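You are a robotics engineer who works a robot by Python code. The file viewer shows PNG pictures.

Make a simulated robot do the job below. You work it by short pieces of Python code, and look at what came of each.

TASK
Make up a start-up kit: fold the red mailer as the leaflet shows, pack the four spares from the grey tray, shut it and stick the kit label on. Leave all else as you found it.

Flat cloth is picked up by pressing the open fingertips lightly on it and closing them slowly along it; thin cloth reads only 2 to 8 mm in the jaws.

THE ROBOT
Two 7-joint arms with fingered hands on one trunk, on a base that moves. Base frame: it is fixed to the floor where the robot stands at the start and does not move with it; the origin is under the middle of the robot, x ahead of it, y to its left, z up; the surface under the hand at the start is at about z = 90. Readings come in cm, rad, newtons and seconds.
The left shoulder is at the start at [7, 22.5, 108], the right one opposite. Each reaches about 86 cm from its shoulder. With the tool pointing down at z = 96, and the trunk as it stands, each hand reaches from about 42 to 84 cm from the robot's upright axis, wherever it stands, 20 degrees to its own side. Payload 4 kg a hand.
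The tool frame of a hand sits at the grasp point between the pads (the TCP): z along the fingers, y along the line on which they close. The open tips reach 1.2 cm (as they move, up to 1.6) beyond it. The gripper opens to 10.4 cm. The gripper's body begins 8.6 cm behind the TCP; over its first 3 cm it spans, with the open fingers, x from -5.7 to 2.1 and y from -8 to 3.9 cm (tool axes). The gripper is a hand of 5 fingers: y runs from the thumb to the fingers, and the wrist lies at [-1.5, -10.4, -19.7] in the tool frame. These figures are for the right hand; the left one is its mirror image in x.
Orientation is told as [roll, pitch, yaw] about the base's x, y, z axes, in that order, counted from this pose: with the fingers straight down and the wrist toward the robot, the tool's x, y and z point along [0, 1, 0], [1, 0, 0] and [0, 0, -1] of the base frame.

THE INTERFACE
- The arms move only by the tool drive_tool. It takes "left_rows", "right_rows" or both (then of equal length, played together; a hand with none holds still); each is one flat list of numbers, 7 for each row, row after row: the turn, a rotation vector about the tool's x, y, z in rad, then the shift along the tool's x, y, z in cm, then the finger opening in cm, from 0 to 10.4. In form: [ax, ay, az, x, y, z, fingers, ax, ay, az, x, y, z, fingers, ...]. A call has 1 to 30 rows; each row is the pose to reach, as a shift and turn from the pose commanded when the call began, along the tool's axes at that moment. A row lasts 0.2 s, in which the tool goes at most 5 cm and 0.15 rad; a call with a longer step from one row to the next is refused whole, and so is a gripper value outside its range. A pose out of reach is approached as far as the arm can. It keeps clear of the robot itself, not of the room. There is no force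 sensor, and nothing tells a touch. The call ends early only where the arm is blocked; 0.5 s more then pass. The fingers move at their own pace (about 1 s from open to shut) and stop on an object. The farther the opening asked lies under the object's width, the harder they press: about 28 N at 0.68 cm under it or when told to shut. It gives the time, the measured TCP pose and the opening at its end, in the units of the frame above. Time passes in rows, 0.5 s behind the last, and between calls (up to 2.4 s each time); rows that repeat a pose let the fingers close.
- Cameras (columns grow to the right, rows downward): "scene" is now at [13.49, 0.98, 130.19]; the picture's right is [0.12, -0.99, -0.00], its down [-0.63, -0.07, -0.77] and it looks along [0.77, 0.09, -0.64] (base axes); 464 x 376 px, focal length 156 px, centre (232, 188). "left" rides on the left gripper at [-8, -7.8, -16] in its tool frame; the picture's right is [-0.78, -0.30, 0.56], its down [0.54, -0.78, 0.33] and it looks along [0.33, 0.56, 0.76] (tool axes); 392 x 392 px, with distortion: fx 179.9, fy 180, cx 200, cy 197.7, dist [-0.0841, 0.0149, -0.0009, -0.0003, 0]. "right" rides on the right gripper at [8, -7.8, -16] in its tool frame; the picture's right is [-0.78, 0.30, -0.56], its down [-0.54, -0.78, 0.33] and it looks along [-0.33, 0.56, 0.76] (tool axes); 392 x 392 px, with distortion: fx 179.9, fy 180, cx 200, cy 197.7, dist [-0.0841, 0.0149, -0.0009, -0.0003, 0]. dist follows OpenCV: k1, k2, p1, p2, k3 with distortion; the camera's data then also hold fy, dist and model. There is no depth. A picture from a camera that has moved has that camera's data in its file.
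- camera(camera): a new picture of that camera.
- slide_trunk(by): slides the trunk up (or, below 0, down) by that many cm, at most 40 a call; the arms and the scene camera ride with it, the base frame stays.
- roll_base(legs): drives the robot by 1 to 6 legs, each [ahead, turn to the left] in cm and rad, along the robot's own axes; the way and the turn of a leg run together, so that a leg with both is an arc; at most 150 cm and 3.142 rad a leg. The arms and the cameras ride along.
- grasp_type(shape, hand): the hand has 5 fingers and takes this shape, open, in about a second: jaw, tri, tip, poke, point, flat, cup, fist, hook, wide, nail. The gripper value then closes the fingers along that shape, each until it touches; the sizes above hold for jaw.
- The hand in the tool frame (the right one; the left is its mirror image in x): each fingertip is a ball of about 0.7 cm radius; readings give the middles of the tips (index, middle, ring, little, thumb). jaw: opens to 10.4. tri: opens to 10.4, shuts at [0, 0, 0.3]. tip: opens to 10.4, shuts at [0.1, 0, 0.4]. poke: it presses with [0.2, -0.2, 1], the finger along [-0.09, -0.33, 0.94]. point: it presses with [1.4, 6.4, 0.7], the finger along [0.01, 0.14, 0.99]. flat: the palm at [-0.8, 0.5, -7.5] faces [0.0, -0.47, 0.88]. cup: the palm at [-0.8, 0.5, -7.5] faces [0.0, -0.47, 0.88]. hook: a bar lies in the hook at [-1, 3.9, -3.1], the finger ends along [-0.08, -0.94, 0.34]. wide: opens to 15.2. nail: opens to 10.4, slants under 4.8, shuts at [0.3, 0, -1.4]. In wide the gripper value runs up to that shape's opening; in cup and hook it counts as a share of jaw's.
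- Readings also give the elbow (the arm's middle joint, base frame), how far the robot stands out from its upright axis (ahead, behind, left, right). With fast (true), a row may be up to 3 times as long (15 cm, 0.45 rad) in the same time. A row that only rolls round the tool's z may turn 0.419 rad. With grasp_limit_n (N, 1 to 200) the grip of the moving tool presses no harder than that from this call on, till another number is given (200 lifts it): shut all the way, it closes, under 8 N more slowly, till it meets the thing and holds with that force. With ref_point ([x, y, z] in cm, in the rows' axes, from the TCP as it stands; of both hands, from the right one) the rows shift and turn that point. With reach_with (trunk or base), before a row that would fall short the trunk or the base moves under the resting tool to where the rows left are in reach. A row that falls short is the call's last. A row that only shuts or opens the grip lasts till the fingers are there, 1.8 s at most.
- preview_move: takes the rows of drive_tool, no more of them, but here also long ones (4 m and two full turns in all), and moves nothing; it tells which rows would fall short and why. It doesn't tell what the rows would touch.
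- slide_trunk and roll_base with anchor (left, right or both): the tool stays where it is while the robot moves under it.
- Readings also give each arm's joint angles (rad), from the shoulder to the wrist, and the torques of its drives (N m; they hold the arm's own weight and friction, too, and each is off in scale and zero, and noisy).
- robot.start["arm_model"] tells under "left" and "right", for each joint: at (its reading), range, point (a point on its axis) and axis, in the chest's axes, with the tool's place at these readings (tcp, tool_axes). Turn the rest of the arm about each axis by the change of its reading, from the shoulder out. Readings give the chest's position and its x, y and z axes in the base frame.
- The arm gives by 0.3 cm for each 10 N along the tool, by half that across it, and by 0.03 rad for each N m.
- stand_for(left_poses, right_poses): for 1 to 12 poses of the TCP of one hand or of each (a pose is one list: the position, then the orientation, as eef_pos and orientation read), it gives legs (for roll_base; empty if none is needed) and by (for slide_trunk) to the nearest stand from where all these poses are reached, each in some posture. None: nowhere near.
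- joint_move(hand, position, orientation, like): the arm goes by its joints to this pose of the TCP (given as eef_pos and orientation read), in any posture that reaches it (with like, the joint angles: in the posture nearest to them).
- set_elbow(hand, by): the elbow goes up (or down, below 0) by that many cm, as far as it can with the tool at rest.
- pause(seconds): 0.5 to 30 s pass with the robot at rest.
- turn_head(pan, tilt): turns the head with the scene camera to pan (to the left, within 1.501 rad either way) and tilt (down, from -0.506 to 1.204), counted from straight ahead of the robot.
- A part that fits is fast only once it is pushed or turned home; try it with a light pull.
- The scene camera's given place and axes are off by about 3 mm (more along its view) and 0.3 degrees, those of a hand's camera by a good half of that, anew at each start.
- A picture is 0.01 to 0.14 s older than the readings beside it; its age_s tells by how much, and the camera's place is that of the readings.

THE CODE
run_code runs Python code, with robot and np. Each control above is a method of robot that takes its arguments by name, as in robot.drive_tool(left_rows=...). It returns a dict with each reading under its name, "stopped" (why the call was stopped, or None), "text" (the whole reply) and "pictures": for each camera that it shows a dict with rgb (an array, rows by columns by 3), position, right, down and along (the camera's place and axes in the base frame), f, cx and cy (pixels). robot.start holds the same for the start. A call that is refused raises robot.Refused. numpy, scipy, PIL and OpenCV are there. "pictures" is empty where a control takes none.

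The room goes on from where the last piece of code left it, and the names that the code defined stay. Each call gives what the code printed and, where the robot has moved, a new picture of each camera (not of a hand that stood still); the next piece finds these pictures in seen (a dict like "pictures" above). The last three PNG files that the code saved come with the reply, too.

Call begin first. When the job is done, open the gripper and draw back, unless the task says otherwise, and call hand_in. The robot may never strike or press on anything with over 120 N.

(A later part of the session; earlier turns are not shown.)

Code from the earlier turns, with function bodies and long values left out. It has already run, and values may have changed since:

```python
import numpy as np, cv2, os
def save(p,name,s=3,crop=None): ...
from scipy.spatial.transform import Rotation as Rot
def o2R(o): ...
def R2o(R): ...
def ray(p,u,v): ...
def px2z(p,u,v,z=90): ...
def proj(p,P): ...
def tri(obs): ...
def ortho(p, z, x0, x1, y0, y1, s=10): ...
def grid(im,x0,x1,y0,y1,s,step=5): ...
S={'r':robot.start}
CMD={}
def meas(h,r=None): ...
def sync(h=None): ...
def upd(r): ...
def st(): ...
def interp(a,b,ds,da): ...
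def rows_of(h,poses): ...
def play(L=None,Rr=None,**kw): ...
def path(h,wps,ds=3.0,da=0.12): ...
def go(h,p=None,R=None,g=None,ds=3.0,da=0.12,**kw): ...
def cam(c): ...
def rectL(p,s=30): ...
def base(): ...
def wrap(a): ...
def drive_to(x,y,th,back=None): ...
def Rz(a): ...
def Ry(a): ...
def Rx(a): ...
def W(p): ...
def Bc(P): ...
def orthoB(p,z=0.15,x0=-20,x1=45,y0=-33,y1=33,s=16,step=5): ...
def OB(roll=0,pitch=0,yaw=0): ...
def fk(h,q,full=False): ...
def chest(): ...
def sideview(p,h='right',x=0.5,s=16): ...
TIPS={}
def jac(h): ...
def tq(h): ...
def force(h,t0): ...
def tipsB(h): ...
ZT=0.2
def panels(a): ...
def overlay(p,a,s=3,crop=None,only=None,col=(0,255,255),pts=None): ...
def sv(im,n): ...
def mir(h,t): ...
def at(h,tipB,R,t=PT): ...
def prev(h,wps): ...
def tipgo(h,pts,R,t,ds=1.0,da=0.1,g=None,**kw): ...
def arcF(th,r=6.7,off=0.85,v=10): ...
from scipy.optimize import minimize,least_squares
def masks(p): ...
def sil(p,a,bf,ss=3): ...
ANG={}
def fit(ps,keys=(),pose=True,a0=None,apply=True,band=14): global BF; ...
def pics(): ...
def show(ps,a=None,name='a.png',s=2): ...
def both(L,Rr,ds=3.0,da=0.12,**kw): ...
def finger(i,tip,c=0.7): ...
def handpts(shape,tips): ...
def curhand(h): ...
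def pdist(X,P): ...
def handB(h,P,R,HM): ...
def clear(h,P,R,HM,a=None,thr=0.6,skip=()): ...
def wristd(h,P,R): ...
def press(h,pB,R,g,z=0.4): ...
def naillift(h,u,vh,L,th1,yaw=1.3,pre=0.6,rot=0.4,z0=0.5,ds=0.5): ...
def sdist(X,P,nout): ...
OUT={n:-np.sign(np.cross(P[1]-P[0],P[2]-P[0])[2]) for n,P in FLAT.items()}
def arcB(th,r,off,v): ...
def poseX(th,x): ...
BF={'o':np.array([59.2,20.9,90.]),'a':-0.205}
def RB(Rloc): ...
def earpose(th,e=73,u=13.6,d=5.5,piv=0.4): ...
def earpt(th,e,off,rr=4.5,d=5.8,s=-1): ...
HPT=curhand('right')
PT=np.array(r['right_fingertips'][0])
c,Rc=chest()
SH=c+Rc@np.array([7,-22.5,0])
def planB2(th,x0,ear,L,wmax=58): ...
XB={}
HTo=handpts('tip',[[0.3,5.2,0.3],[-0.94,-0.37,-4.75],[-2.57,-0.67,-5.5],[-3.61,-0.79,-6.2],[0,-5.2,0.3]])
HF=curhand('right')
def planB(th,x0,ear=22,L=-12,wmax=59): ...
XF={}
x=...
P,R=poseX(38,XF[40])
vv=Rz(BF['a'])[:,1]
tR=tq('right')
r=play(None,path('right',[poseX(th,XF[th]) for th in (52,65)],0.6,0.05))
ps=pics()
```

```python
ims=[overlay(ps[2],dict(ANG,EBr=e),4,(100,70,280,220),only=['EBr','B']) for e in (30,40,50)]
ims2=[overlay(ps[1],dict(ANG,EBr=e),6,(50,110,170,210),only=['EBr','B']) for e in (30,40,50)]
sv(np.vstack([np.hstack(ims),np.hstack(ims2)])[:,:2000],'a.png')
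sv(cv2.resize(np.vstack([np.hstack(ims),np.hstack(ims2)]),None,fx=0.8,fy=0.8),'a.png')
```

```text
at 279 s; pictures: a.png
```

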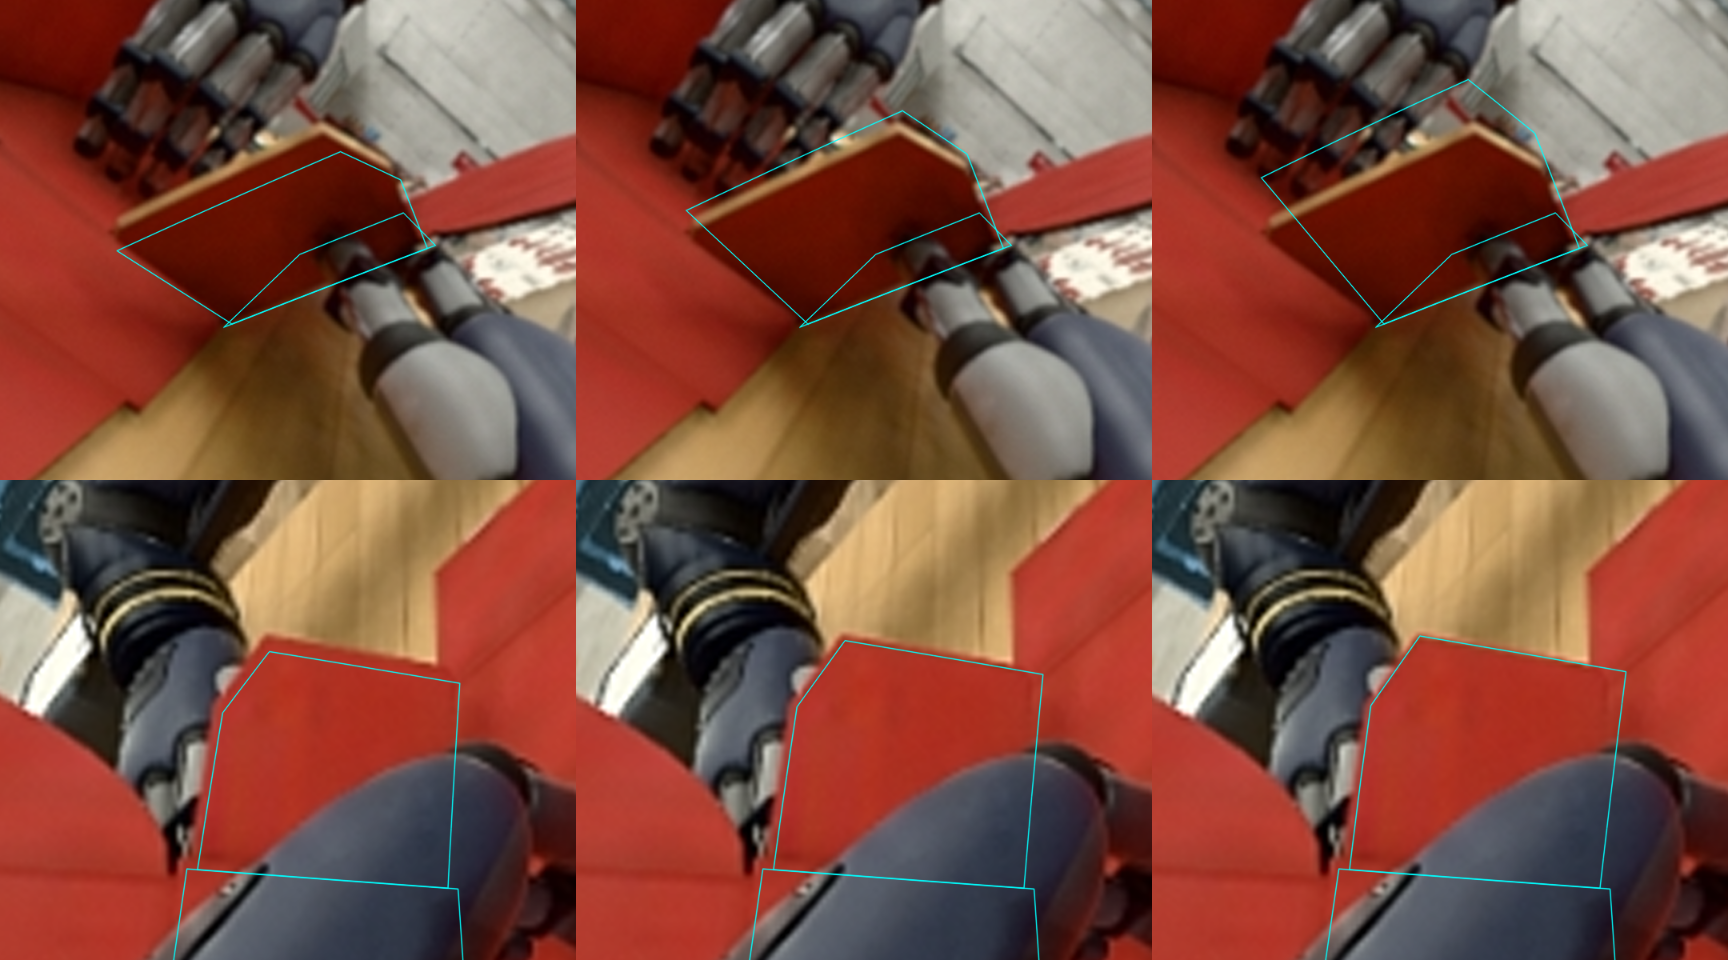

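```python
x78=XF[78]+[0.1,0,0.08,0,0,0];x90=XF[90]+[0.15,0.03,0.1,0,0,0]
r=play(None,path('right',[poseX(78,x78),poseX(92,x90)],0.6,0.05));print(np.round(force('right',tR)@Rz(BF['a']),1),np.round(tipsB('right'),1).tolist())
ps=pics();fit(ps,['B','L','EBr'],a0=dict(ANG,B=88,L=0,EBr=25));show(ps,name='b.png');st()
```

```text
[ 0.2 -8.1 -3.5] [[9.2, -10.2, 7.8], [10.5, -8.0, 7.4], [13.0, -7.7, 6.9], [16.1, -8.7, 6.8], [9.2, -15.6, 8.4]]
fit [59.55 21.   90.  ] -0.207 {'F': 91, 'EBr': 29, 'B': 90, 'L': 3} cost 3189
left [57.37, 20.83, 91.24] [0.011, -0.019, -1.71] w 9.38 jaw q [1.206, 0.278, -1.183, 1.653, 1.524, -1.267, -0.482] el [48.54, 58.81, 102.09]
right [68.73, 2.22, 91.13] [0.18, -0.455, 1.824] w 0.0 flat q [1.227, 0.565, -0.894, 0.567, 2.075, -2.004, -1.616] el [47.24, -9.89, 104.29]
t 281.2 base [12.13, 28.0, 0.024] chest [11.65, 28.17, 113.19]
at 281 s; pictures: scene, right, b.png
```

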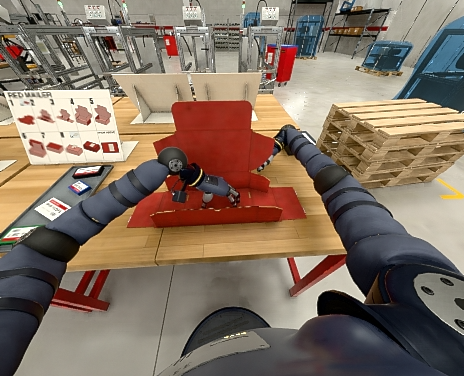

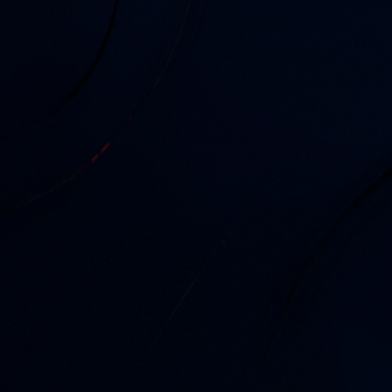

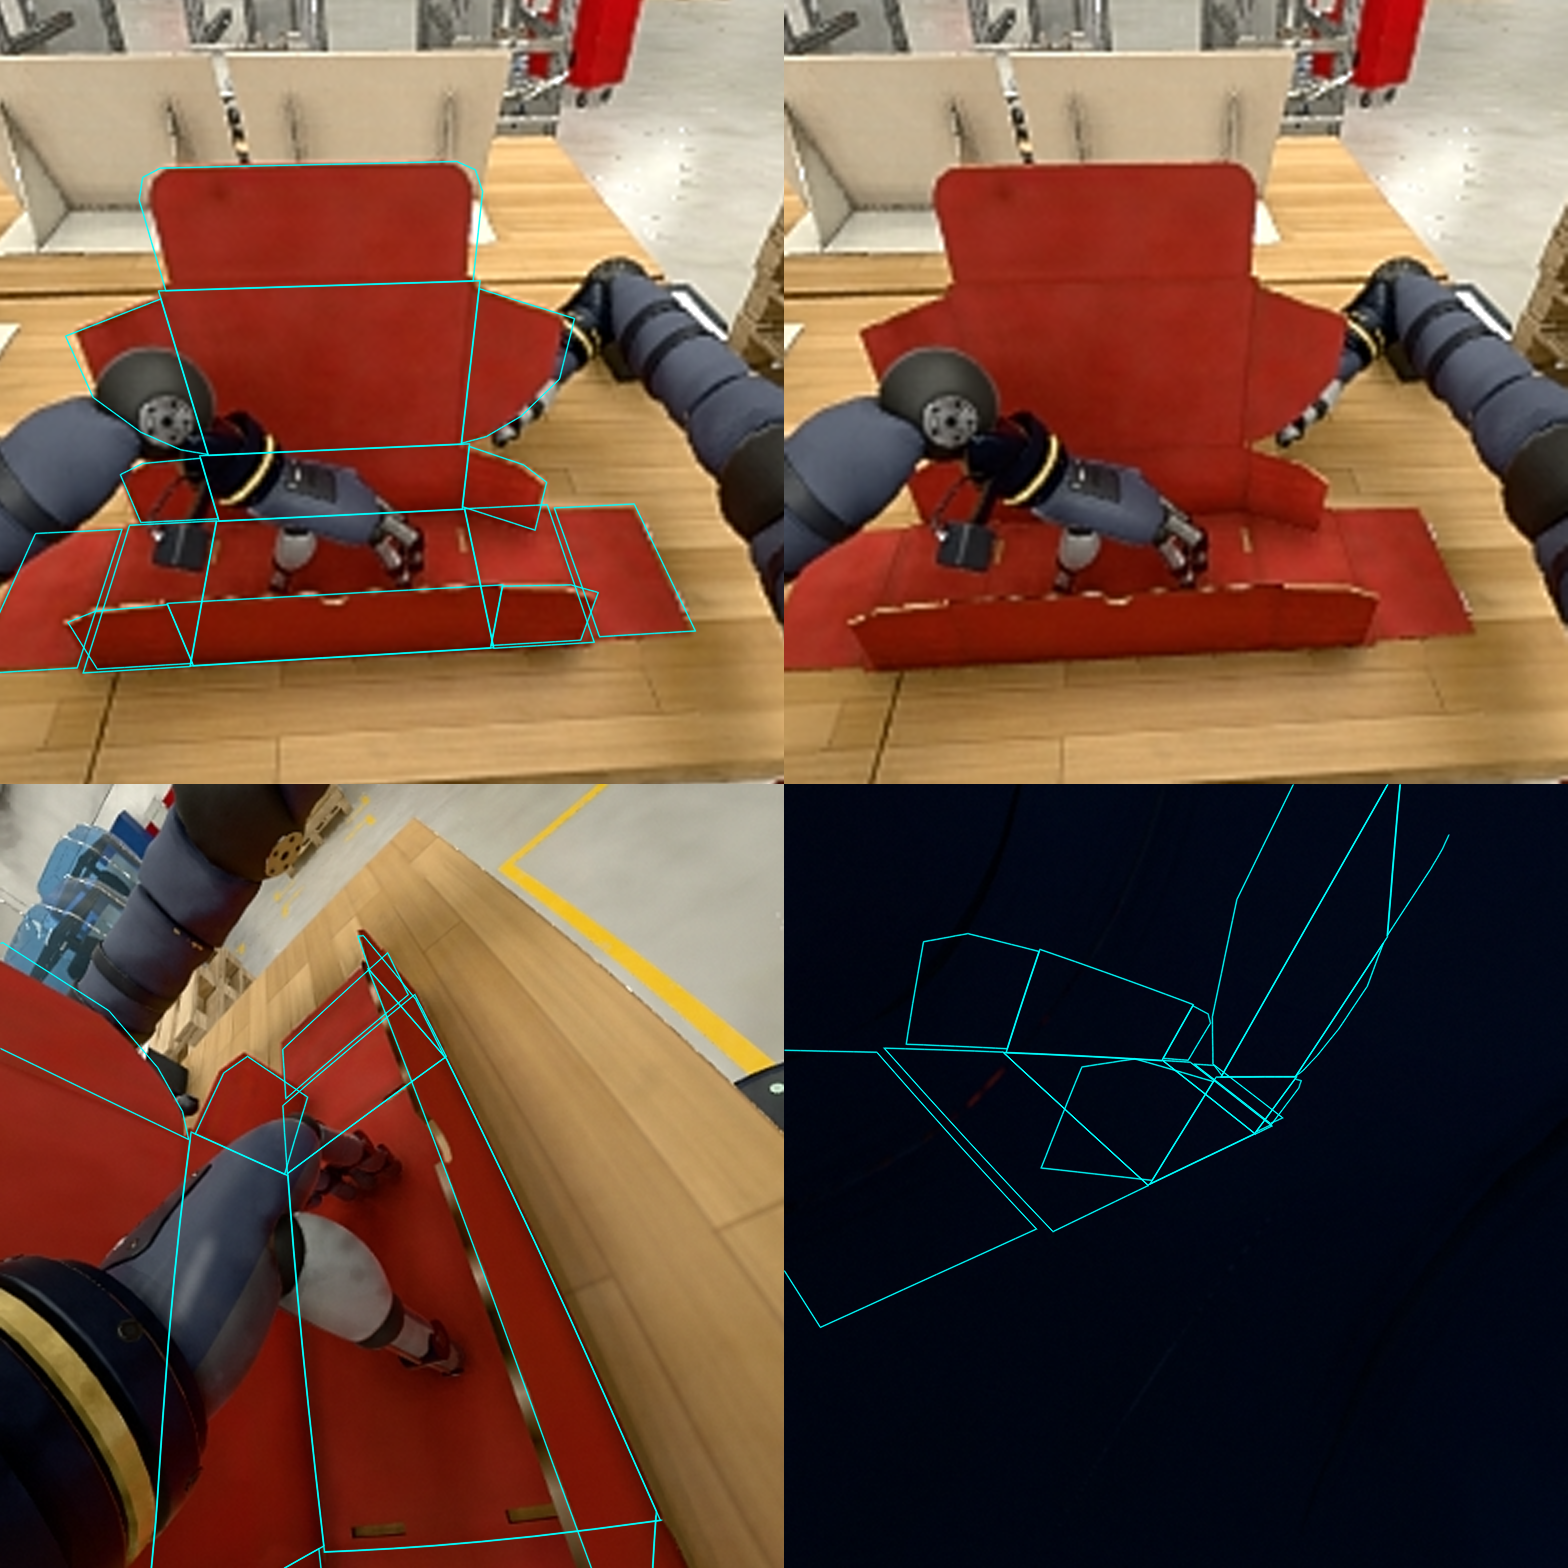

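```python
r=play(None,path('right',[poseX(78,x78),poseX(65,XF[65]),poseX(50,XF[52]),poseX(40,XF[40])],0.8,0.06))
P,R=CMD['right'][:2];r=go('right',P-vv*14,R,ds=2);r=go('right',W([4,-30,12]),OB(0,-0.3,1.2))
r=upd(robot.grasp_type(shape='jaw',hand='right'));r=go('right',g=3);print(r['right_fingertips']);J3=np.array(r['right_fingertips'])
ps=pics();fit(ps,['B','L','EBr'],a0=dict(ANG,B=50,L=-3,EBr=30));show(ps,name='b.png');st()
J0=np.array(TIPS[('jaw',0)]);J10=np.array(TIPS[('jaw',10.4)])
def jawtips(g): return J0+(J10-J0)*g/10.4
print(np.round(jawtips(3),2))
```

```text
[[0.53, 2.1, 0.43], [-1.14, 2.28, 0.46], [-2.63, 2.18, 0.01], [-4.29, 2.44, -1.16], [0.02, -2.17, 0.33]]
fit [59.55 21.   90.  ] -0.211 {'F': 91, 'EBr': 30, 'B': 52, 'L': -5} cost 5108
left [57.35, 20.84, 91.24] [0.012, -0.02, -1.707] w 9.38 jaw q [1.204, 0.278, -1.183, 1.653, 1.522, -1.265, -0.483] el [48.54, 58.81, 102.09]
right [57.06, -9.05, 101.92] [-0.002, -0.302, 0.997] w 3.12 jaw q [0.607, 1.747, -0.595, 1.829, 2.513, -0.963, -1.082] el [18.81, -26.83, 118.02]
t 291.9 base [12.13, 28.0, 0.024] chest [11.72, 28.19, 113.12]
[[ 0.59  1.89  0.39]
 [-1.12  1.8   0.27]
 [-2.7   2.01 -0.05]
 [-4.39  2.04 -1.48]
 [ 0.   -2.13  0.23]]
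at 292 s; pictures: scene, right, b.png
```

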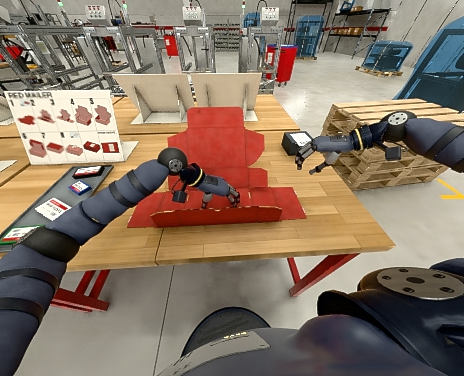

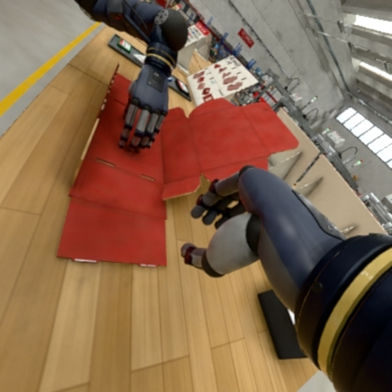

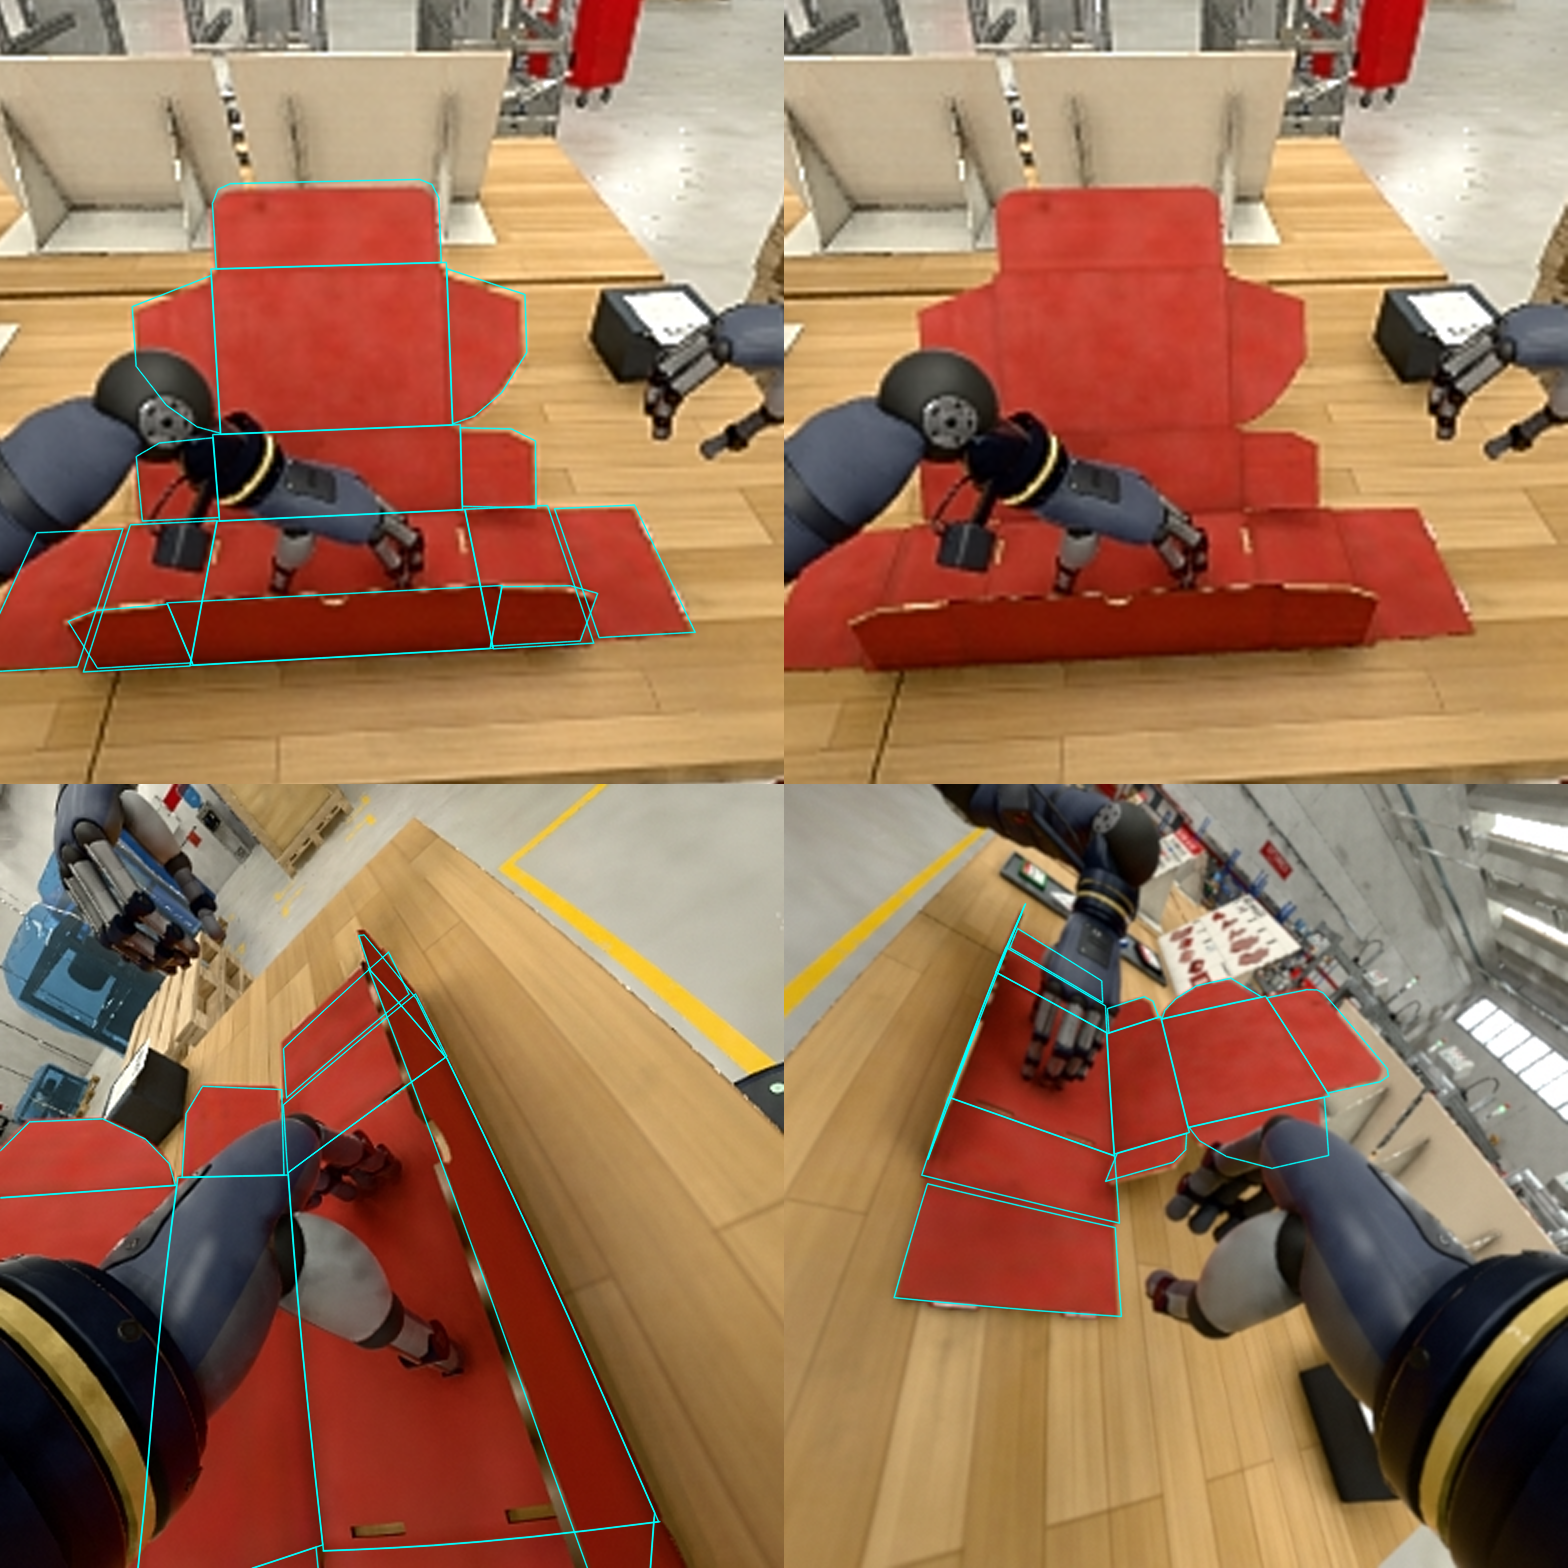

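```python
def jawtips(g):
    T=J0+(J10-J0)*g/10.4
    T[:4,1]=np.array([0.62,0.72,0.68,1.0])+0.5*g;T[4,1]=-0.66-0.505*g;return T
JC={}
def jawhand(g):
    k=round(g*5)/5
    if k not in JC: JC[k]=handpts('jaw',jawtips(k))
    return JC[k]
RHS=np.array([[0,0,1.],[1,0,0],[0,1,0]]).T
def poseH(th,x):
    Rw=Ry(-np.radians(th-90));R=Rz(BF['a'])@Rw@Rot.from_rotvec(x[:3]).as_matrix()@RHS
    return W(Rw@np.array([x[5],x[4],x[3]])+[8.05,0,ZT]),R
def planH(th,e,g,x0,contact,m0=0.0):
    a=dict(ANG,B=th,L=-2,EBr=e);Pn=panels(a);HM=jawhand(g);nm=np.array(HM[0])
    fing=np.array([n[:3] in('idx','mid','rin','lit') for n in nm]);thb=np.array([n[:2]=='th' for n in nm]);oth=~(fing|thb)
    def cost(x):
        P,R=poseH(th,x);X=handB('right',P,R,HM);c=0;rr=HM[2]+0.08
        dB=sdist(X[fing],Pn['B'],OUT['B'])-rr[fing];dE=sdist(X[fing],Pn['EBr'],OUT['EBr'])-rr[fing]
        tB=sdist(X[thb],Pn['B'],-OUT['B'])-rr[thb];tE=sdist(X[thb],Pn['EBr'],-OUT['EBr'])-rr[thb]
        c+=30*(dB.min()-m0)**2+30*min(0,dE.min()-m0)**2+30*min(0,tB.min()-0.1)**2
        c+=30*(tE.min()**2 if contact else min(0,tE.min()-0.3)**2)
        c+=30*min(0,(pdist(X[oth],Pn['EBr'])-rr[oth]).min()-0.3)**2
        for n in('L','Wr'): c+=20*min(0,(pdist(X,Pn[n])-rr).min()-0.4)**2
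        c+=30*max(0,0.6-(X[:,2]-HM[2]).min())**2
        tp=Bc(P+jawtips(g)[0]@R.T);c+=8*max(0,-11.0-tp[1])**2
        tp=Bc(P+jawtips(g)[4]@R.T);rt=(Ry(np.radians(th))@(tp-[8.05,0,ZT]))[0];c+=5*max(0,rt-6.6)**2
        c+=3*np.sum((x[:3]-x0[:3])**2)+0.2*(x[3]-6)**2
        return c
    o=minimize(cost,x0,method='Powell',options=dict(xtol=1e-2,ftol=1e-4));o=minimize(cost,o.x,method='Nelder-Mead',options=dict(maxfev=800,xatol=1e-2,fatol=1e-2));P,R=poseH(th,o.x)
    print(th,e,g,np.round(o.x,2),round(o.fun,2),wristd('right',P,R),clear('right',P,R,HM,a,thr=0.5));return o.x
x=np.array([-0.3,0.3,0,6,-11.5,0.]);XH=[]
for th,e,g,ct,m0 in [(50,30,3.4,0,0.3),(65,28,3.0,0,0),(80,20,2.4,0,0),(88,5,1.6,1,0),(88,-12,1.2,1,0),(88,-30,1.0,1,0)]:
    x=planH(th,e,g,x,ct,m0);XH.append((th,e,g,x))
prev('right',[poseH(t[0],t[3]) for t in XH])
```

```text
50 30 3.4 [ -0.42   0.26  -0.11   6.16 -11.19  -0.65] 0.09 45.2 B/ringD:0.3 EBr/ringD:0.3 table/litM:0.5 table/litD:0.5
65 28 3.0 [ -0.42   0.26  -0.11   6.   -10.83  -0.61] 0.0 40.2 B/ringD:0 EBr/ringD:0 B/midD:0.5
80 20 2.4 [ -0.42   0.26  -0.11   6.   -10.93  -0.34] 0.0 36.1 B/ringD:0 EBr/ringD:-0 B/midD:0.4 EBr/litD:0.5
88 5 1.6 [ -0.35   0.35   0.07   5.65 -11.03   0.25] 0.17 38.9 B/ringD:0 EBr/ringD:0 EBr/thP:0 EBr/litD:0.1 EBr/palm:0.3 B/thD:0.4
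88 -12 1.2 [ -0.34   0.32   0.31   5.86 -11.06   0.29] 0.17 43.9 B/ringD:0 EBr/thP:0 EBr/litD:-0 EBr/ringD:0 B/thD:0.1 EBr/thD:0.1 EBr/thM:0.2
88 -30 1.0 [ -0.27   0.24   0.61   5.76 -11.55   0.19] 0.33 50.5 B/ringD:-0 EBr/thP:0 EBr/litD:-0 EBr/ringD:0 B/thD:0.1 B/midD:0.1 B/idxD:0.1
every row is in reach
right fingertips at the last pose, as now bent (base frame): [[67.2, 9.3, 95.8], [66.9, 8.9, 94.2], [66.7, 8.1, 92.8], [67.0, 6.7, 91.4], [63.3, 7.6, 96.7]]
at 292 s; pictures: scene
```

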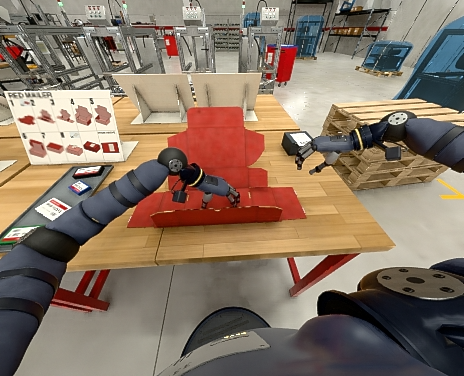

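```python
x=np.array([-0.42,-0.1,-0.1,6,-11.2,-0.5]);XH=[]
for th,e,g,ct,m0 in [(50,30,3.4,0,0.3),(65,28,3.0,0,0),(80,20,2.4,0,0),(88,5,1.6,1,0),(88,-12,1.2,1,0),(88,-30,1.0,1,0)]:
    x[1]=-0.08;x=planH(th,e,g,x.copy(),ct,m0);XH.append((th,e,g,x.copy()))
P,R=poseH(50,XH[0][3])
ed=panels(ANG)['EBr'];dirE=Rz(BF['a'])@((ed[1]-ed[0])/np.linalg.norm(ed[1]-ed[0]))
for s_ in [2,4,6,8,10]:
    print(s_,clear('right',P+dirE*s_,R,jawhand(3.4),dict(ANG,B=50),thr=0.5))
prev('right',[(P+dirE*10,R)]+[poseH(t[0],t[3]) for t in XH])
```

```text
50 30 3.4 [ -0.42  -0.08  -0.1    6.   -11.12  -1.23] 0.0 41.9 B/idxD:0.3 B/midD:0.5
65 28 3.0 [ -0.42  -0.08  -0.1    6.   -10.99  -1.33] 0.0 37.6 B/idxD:0 B/ringD:0.2 B/midD:0.2 EBr/ringD:0.2 EBr/midD:0.4
80 20 2.4 [ -0.42  -0.08  -0.1    6.   -11.18  -1.04] 0.0 34.7 B/idxD:-0 B/midD:0.2 B/ringD:0.3 EBr/ringD:0.3 EBr/midD:0.3
88 5 1.6 [ -0.35  -0.07   0.2    5.78 -10.56  -0.47] 0.3 40.3 B/idxD:0 EBr/thP:0 B/midD:0.3 EBr/palm:0.3 B/ringD:0.5
88 -12 1.2 [ -0.29  -0.08   0.38   5.9  -10.75  -0.13] 0.11 44.8 B/idxD:0 EBr/thP:0 EBr/palm:0.3 B/midD:0.4
88 -30 1.0 [ -0.29  -0.12   0.54   6.   -11.08   0.13] 0.23 48.4 B/idxD:0 B/thD:0.1 EBr/thD:0.1 EBr/palm:0.3 EBr/thM:0.4 B/midD:0.5
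2 EBr/idxD:-0.5 B/idxD:-0.4 EBr/midD:0 B/midD:0.4
4 EBr/idxD:-0.5 EBr/midD:0
6 EBr/idxD:-0.5 EBr/midD:0
8 EBr/idxD:-0.5 EBr/midD:0
10 EBr/idxD:0.1
every row is in reach
right fingertips at the last pose, as now bent (base frame): [[67.2, 9.8, 96.7], [67.5, 9.3, 95.1], [67.8, 8.5, 93.7], [68.5, 7.1, 92.5], [63.3, 8.1, 96.1]]
at 292 s; pictures: scene
```

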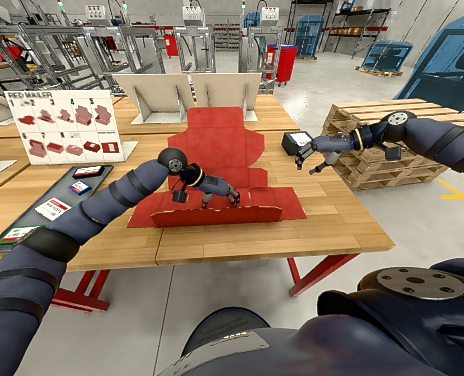

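```python
nout=Rz(BF['a'])@np.array([np.sin(np.radians(50)),0,-np.cos(np.radians(50))])
wp=[P+dirE*11+nout*1.0,P+dirE*2+nout*1.0,P]
for w in wp+[P+dirE*6+nout*1.0]: print(clear('right',w,R,jawhand(3.4),dict(ANG,B=50),thr=0.6))
r=go('right',wp[0]+[0,0,4],R,g=3.4);r=go('right',wp[0],ds=1.5);tR=tq('right')
r=play(None,path('right',[(wp[1],),(wp[2],)],1.0));print(np.round(force('right',tR)@Rz(BF['a']),1),np.round(tipsB('right'),1).tolist())
ps=pics();show(ps,dict(ANG,B=50),name='a.png');st()
```

```text
B/idxD:0.4 EBr/idxD:0.4 EBr/thP:0.6 table/litM:0.6 table/litD:0.6
B/idxD:0.3 B/midD:0.5 B/ringD:0.6 EBr/ringD:0.6 EBr/midD:0.6
EBr/idxD:0.3
[-3.4 -9.9 -1.8] [[13.2, -10.6, 4.7], [12.3, -11.3, 3.5], [11.6, -12.3, 2.5], [11.1, -14.0, 1.7], [9.0, -10.6, 7.1]]
left [57.34, 20.84, 91.24] [0.012, -0.02, -1.707] w 9.38 jaw q [1.211, 0.276, -1.18, 1.655, 1.527, -1.271, -0.478] el [48.75, 58.67, 101.94]
right [68.03, 7.92, 95.82] [1.094, 0.593, -0.305] w 3.45 jaw q [0.742, 1.119, -0.677, 1.848, 1.567, -0.935, 1.489] el [31.89, -23.18, 102.24]
t 299.4 base [12.13, 28.0, 0.024] chest [11.77, 28.26, 112.67]
at 299 s; pictures: scene, right, a.png
```

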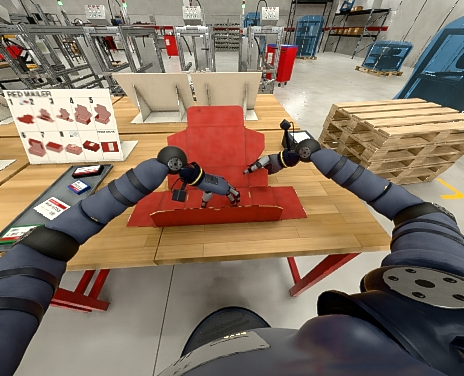

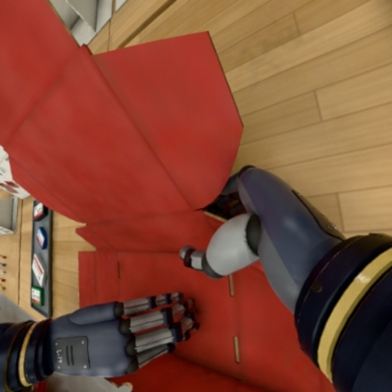

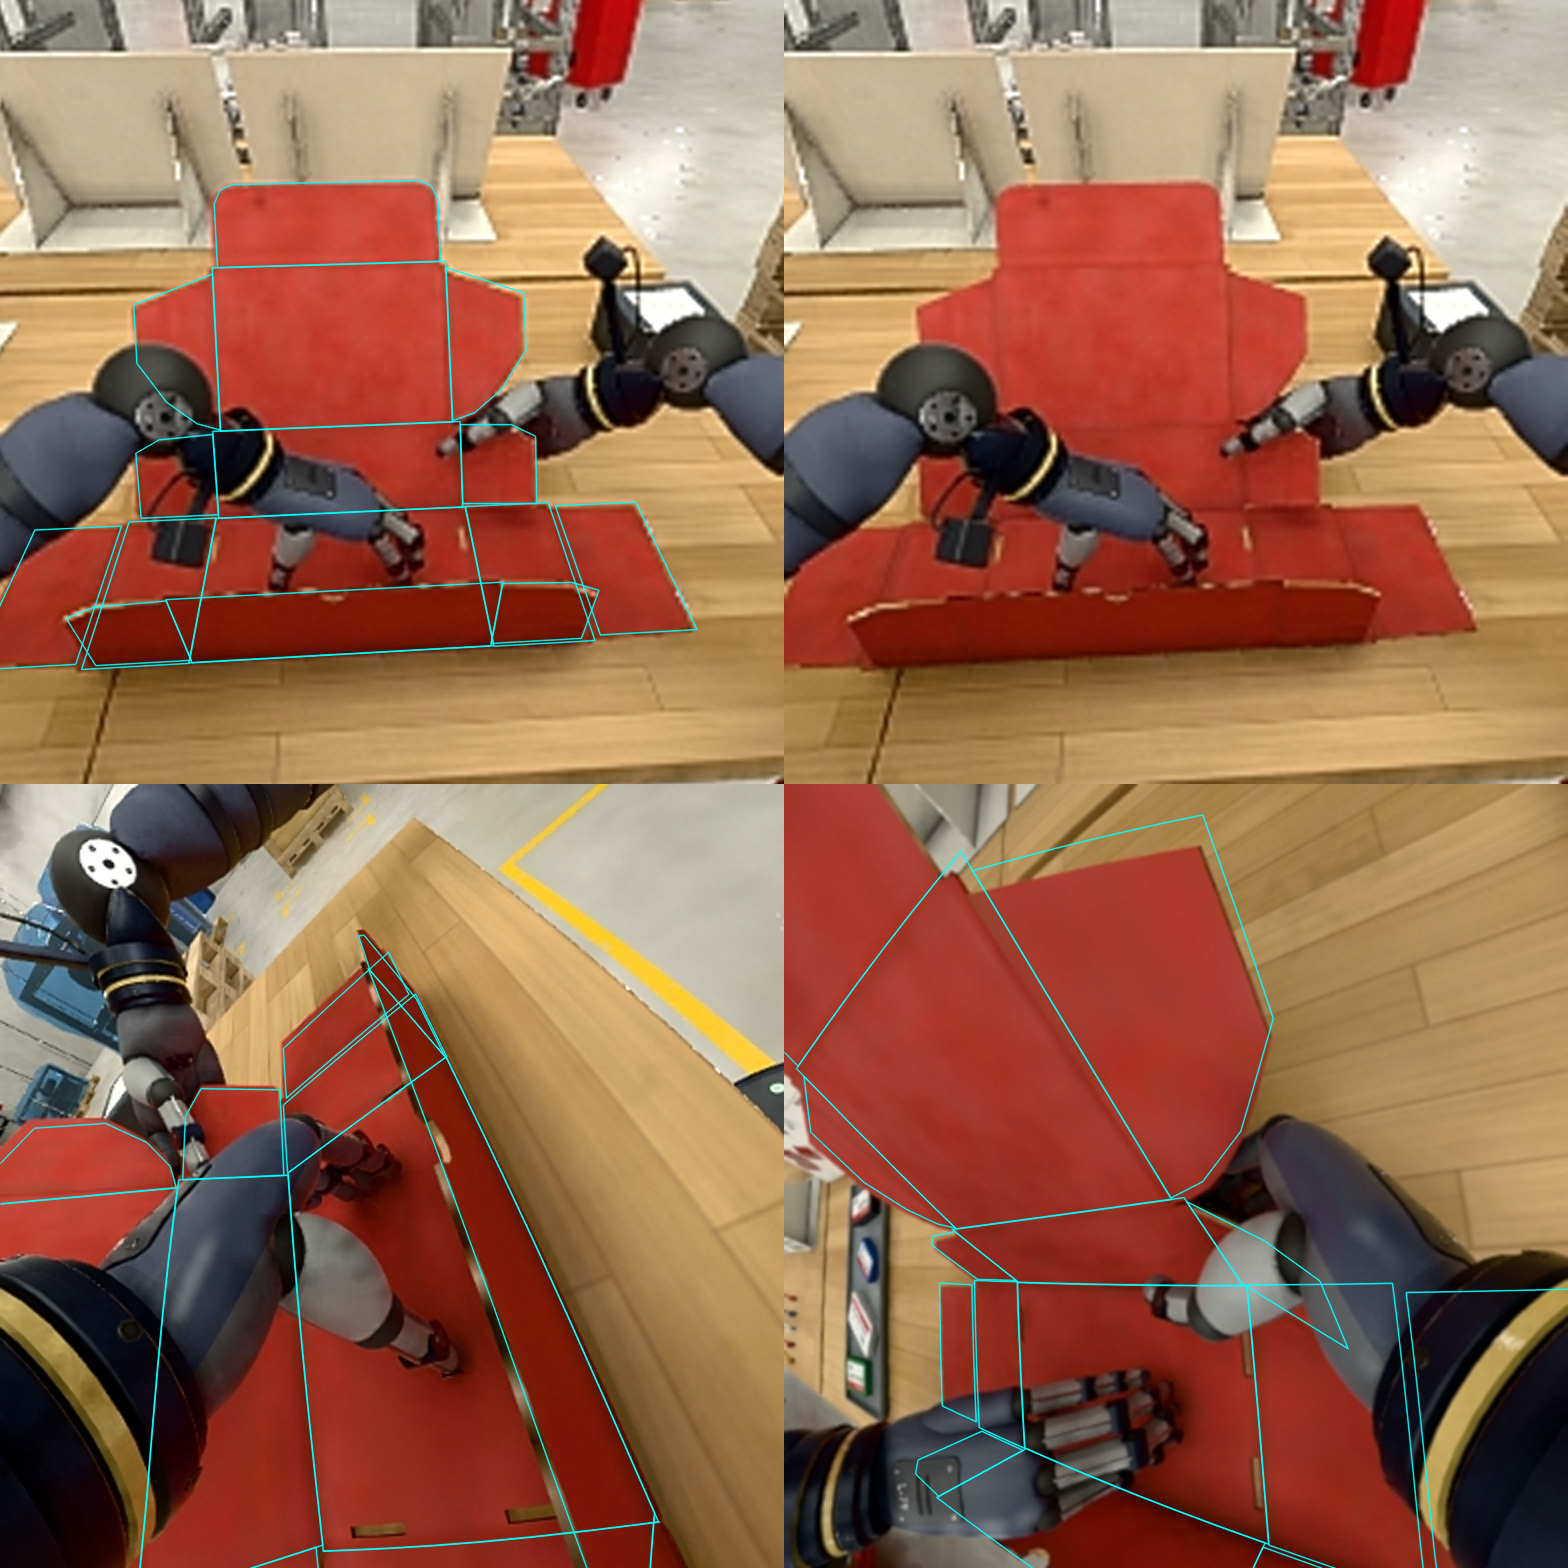

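```python
r=play(None,path('right',[(*poseH(t[0],t[3]),t[2]) for t in XH[1:4]],0.6,0.05));print(np.round(tipsB('right'),1).tolist(),r['right_width'])
r=play(None,path('right',[(*poseH(t[0],t[3]),t[2]) for t in XH[4:]],0.6,0.05));print(np.round(tipsB('right'),1).tolist(),r['right_width'])
ps=pics();fit(ps,['B','L','EBr'],a0=dict(ANG,B=86,L=0,EBr=-25));show(ps,name='a.png');st()
```

```text
[[9.5, -9.6, 6.3], [9.4, -10.3, 4.8], [9.7, -11.1, 3.4], [10.2, -12.8, 2.3], [6.3, -10.7, 5.9]] 1.48
[[9.3, -9.5, 6.7], [9.3, -10.3, 5.0], [9.4, -11.0, 3.6], [10.5, -12.3, 2.4], [7.7, -11.1, 6.1]] 0.97
fit [59.75 20.85 90.  ] -0.221 {'F': 91, 'EBr': -7, 'B': 85, 'L': -2} cost 6043
left [57.36, 20.85, 91.24] [0.01, -0.02, -1.707] w 9.38 jaw q [1.204, 0.276, -1.183, 1.653, 1.522, -1.265, -0.483] el [48.84, 58.88, 102.34]
right [65.53, 8.71, 96.18] [1.277, -0.003, 0.335] w 0.97 jaw q [0.557, 0.958, -0.496, 1.555, 2.262, -1.005, 0.127] el [32.02, -20.52, 97.49]
t 305.8 base [12.13, 28.0, 0.024] chest [11.57, 28.21, 113.29]
at 306 s; pictures: scene, right, a.png
```

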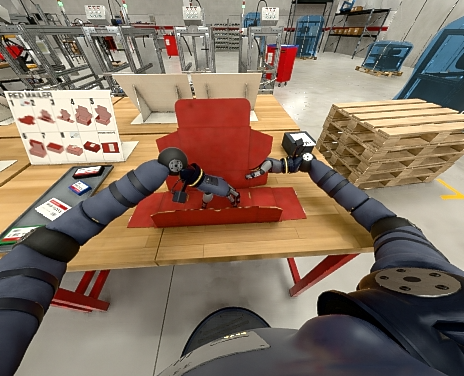

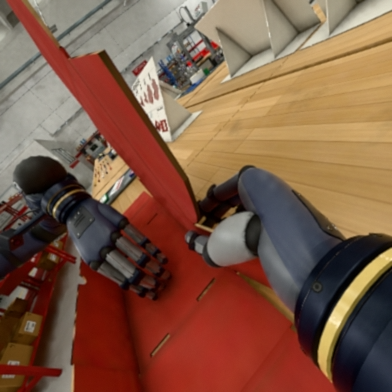

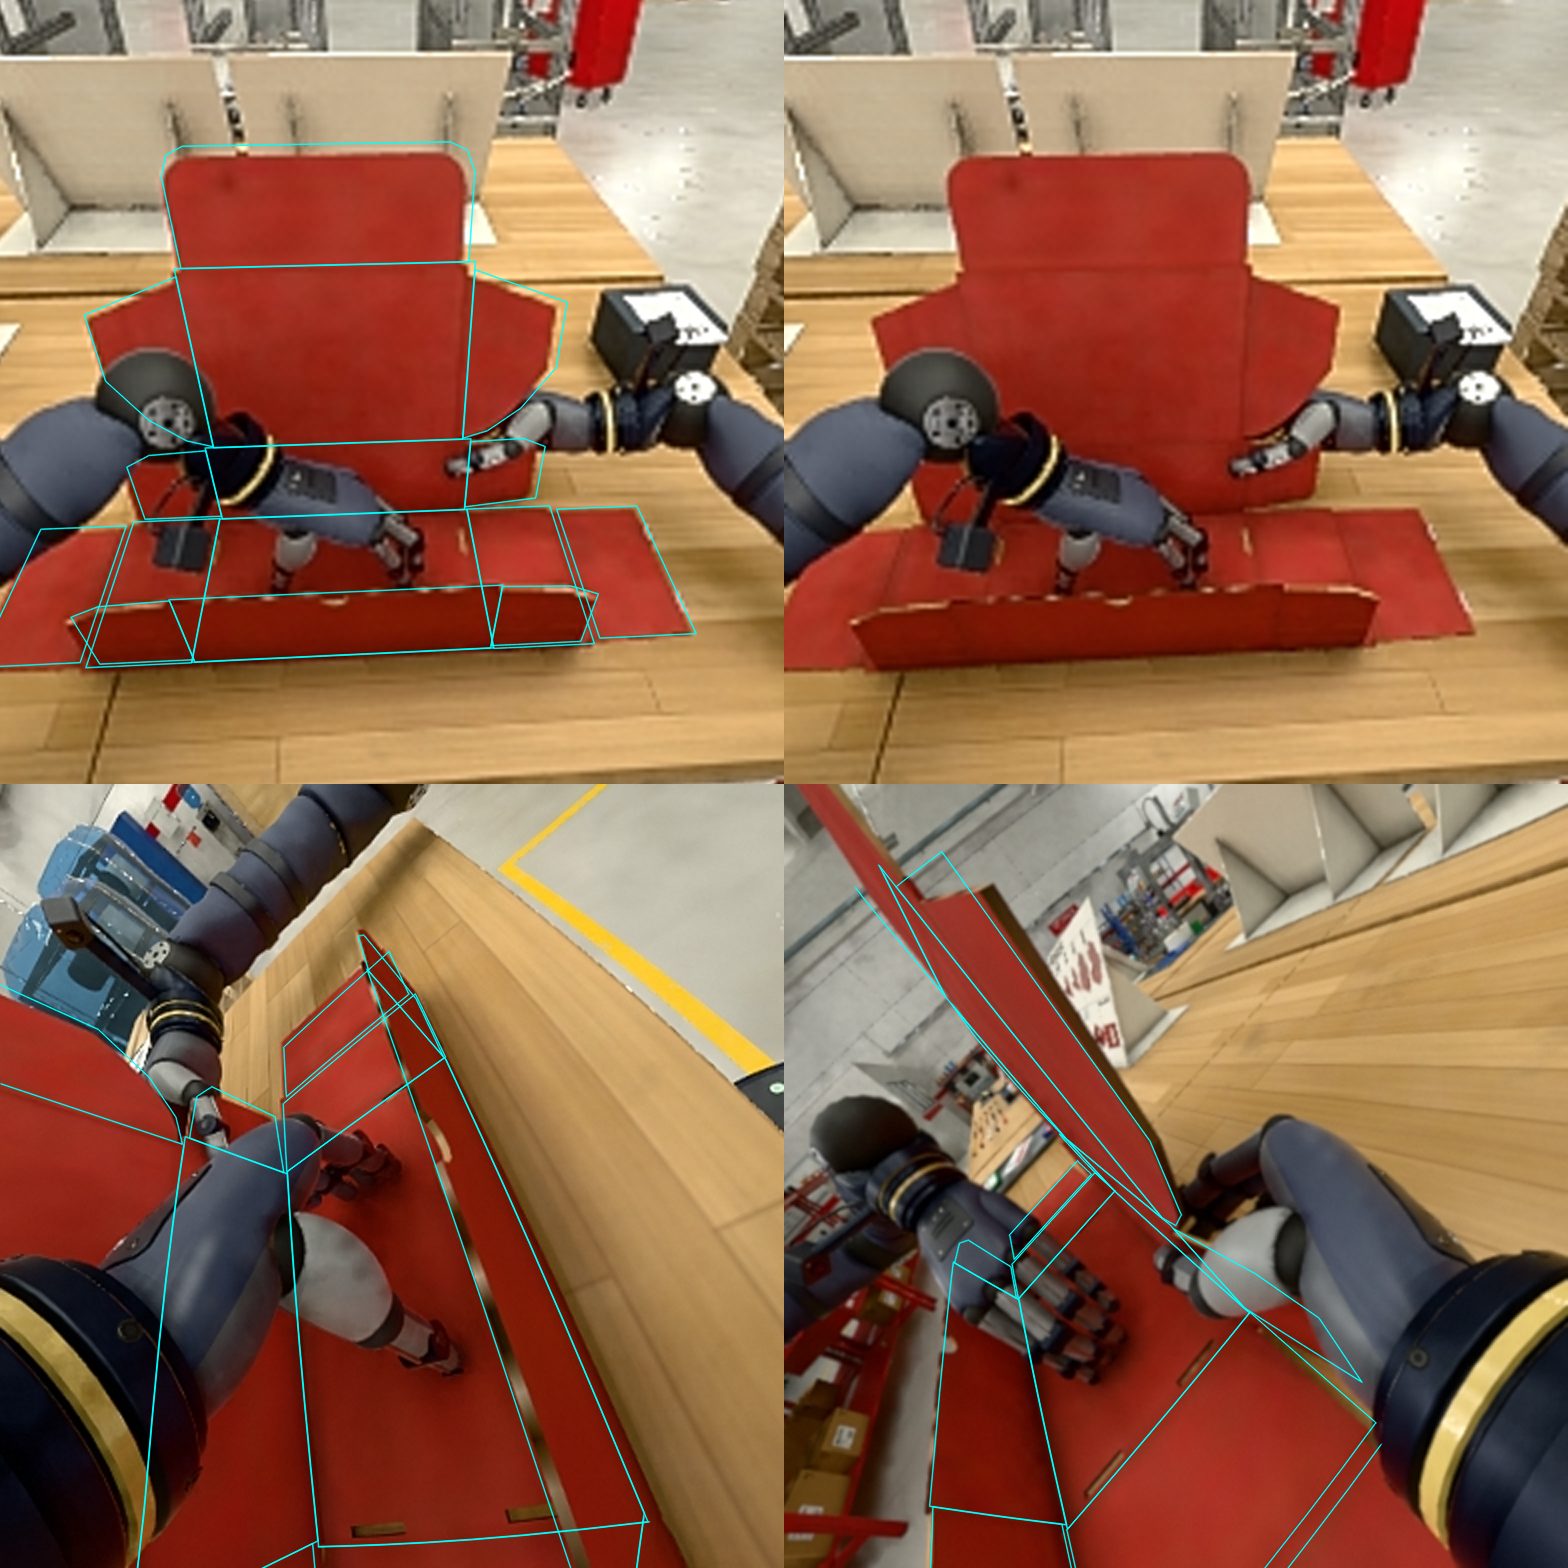

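```python
def planH2(th,e,g,x0):
    a=dict(ANG,B=th,L=-2,EBr=e);Pn=panels(a);HM=jawhand(g);nm=np.array(HM[0])
    fing=np.array([n[:3] in('idx','mid','rin','lit') for n in nm]);thb=np.array([n in('thD','thM') for n in nm]);oth=np.array([n in('palm','wrist') for n in nm])
    def cost(x):
        P,R=poseH(th,x);X=handB('right',P,R,HM);c=0;rr=HM[2]+0.08
        dB=sdist(X[fing],Pn['B'],OUT['B'])-rr[fing];dE=sdist(X[fing],Pn['EBr'],OUT['EBr'])-rr[fing]
        tB=sdist(X[thb],Pn['B'],-OUT['B'])-rr[thb];tE=sdist(X[thb],Pn['EBr'],-OUT['EBr'])-rr[thb]
        c+=30*(dB.min())**2+30*min(0,dE.min())**2+30*min(0,tB.min()-0.1)**2+30*tE.min()**2
        c+=30*min(0,(pdist(X[oth],Pn['EBr'])-rr[oth]).min()-0.3)**2
        for n in('L','Wr'): c+=20*min(0,(pdist(X,Pn[n])-rr).min()-0.4)**2
        c+=30*max(0,0.6-(X[:,2]-HM[2]).min())**2
        tp=Bc(P+jawtips(g)[0]@R.T);c+=8*max(0,-10.8-tp[1])**2
        tp=Bc(P+jawtips(g)[4]@R.T);c+=5*max(0,tp[2]-5.5)**2+3*(tp[1]+13.2)**2
        c+=max(0,np.linalg.norm(P+R@np.array([-1.5,-10.4,-19.7])-SH)-59)**2
        c+=3*np.sum((x[:3]-x0[:3])**2)
        return c
    o=minimize(cost,x0,method='Powell',options=dict(xtol=1e-2,ftol=1e-4));o=minimize(cost,o.x,method='Nelder-Mead',options=dict(maxfev=1000,xatol=1e-2,fatol=1e-2));P,R=poseH(th,o.x)
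    print(th,e,g,np.round(o.x,2),round(o.fun,2),wristd('right',P,R),clear('right',P,R,HM,a,thr=0.5),np.round(Bc(P+jawtips(g)[[0,4]]@R.T),1).tolist());return o.x
BF={'o':np.array([59.55,21.0,90.]),'a':-0.211}
x=XH[-1][3].copy();x[2]=0.8;X2=[]
for e,g in [(-15,1.2),(-25,1.2),(-35,1.2)]:
    x=planH2(88,e,g,x.copy());X2.append((88,e,g,x.copy()))
prev('right',[poseH(t[0],t[3]) for t in X2])
```

```text
88 -15 1.2 [ -0.52  -0.27   0.63   4.18 -12.21   0.24] 0.91 49.3 EBr/thP:-0.8 B/idxD:-0 EBr/thM:-0 EBr/thD:0.2 B/thD:0.4 [[9.0, -10.9, 4.7], [7.3, -12.8, 4.2]]
88 -25 1.2 [ -0.6   -0.32   0.79   5.38 -12.22   0.47] 0.23 51.5 EBr/thP:-0.1 B/idxD:-0 EBr/thM:-0 EBr/thD:0.1 B/thD:0.3 [[9.0, -10.9, 5.8], [7.7, -13.0, 5.4]]
88 -35 1.2 [ -0.61  -0.37   0.91   4.89 -12.2    0.66] 0.07 53.8 EBr/thP:-0.2 B/idxD:0 EBr/thD:0 EBr/thM:0.1 B/thD:0.3 [[9.0, -10.8, 5.3], [8.0, -13.1, 4.9]]
every row is in reach
right fingertips at the last pose, as now bent (base frame): [[66.1, 8.7, 95.4], [66.7, 7.8, 94.1], [67.4, 6.7, 93.0], [68.9, 5.5, 92.5], [65.0, 6.9, 95.0]]
at 306 s; pictures: scene
```

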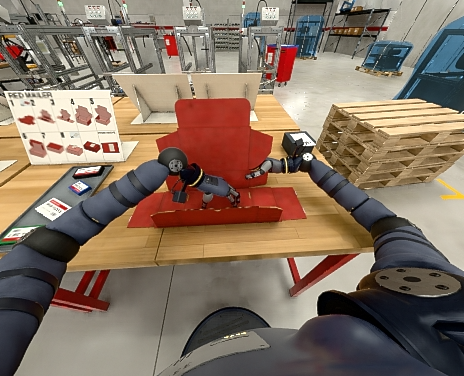

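```python
r=play(None,path('right',[(*poseH(t[0],t[3]),t[2]) for t in X2[1:]],0.5,0.05));print(np.round(tipsB('right'),1).tolist(),r['right_width'])
ps=pics();fit(ps[:2],['B','L','EBr'],pose=False,a0=dict(ANG,B=86,L=0,EBr=-28));show(ps,name='a.png');st()
```

```text
[[9.2, -10.7, 5.5], [10.2, -11.2, 4.3], [11.2, -11.8, 3.2], [12.9, -12.7, 2.7], [8.0, -13.1, 5.1]] 1.22
fit [59.55 21.   90.  ] -0.211 {'F': 91, 'EBr': -31, 'B': 84, 'L': 6} cost 3310
left [57.36, 20.85, 91.24] [0.01, -0.02, -1.707] w 9.38 jaw q [1.203, 0.278, -1.183, 1.653, 1.522, -1.265, -0.483] el [48.84, 58.88, 102.34]
right [65.92, 7.27, 95.29] [0.915, -0.031, 0.757] w 1.22 jaw q [0.899, 0.82, -0.641, 1.279, 2.065, -1.478, -0.155] el [39.38, -17.1, 99.93]
t 308.7 base [12.13, 28.0, 0.024] chest [11.55, 28.2, 113.29]
at 309 s; pictures: scene, right, a.png
```

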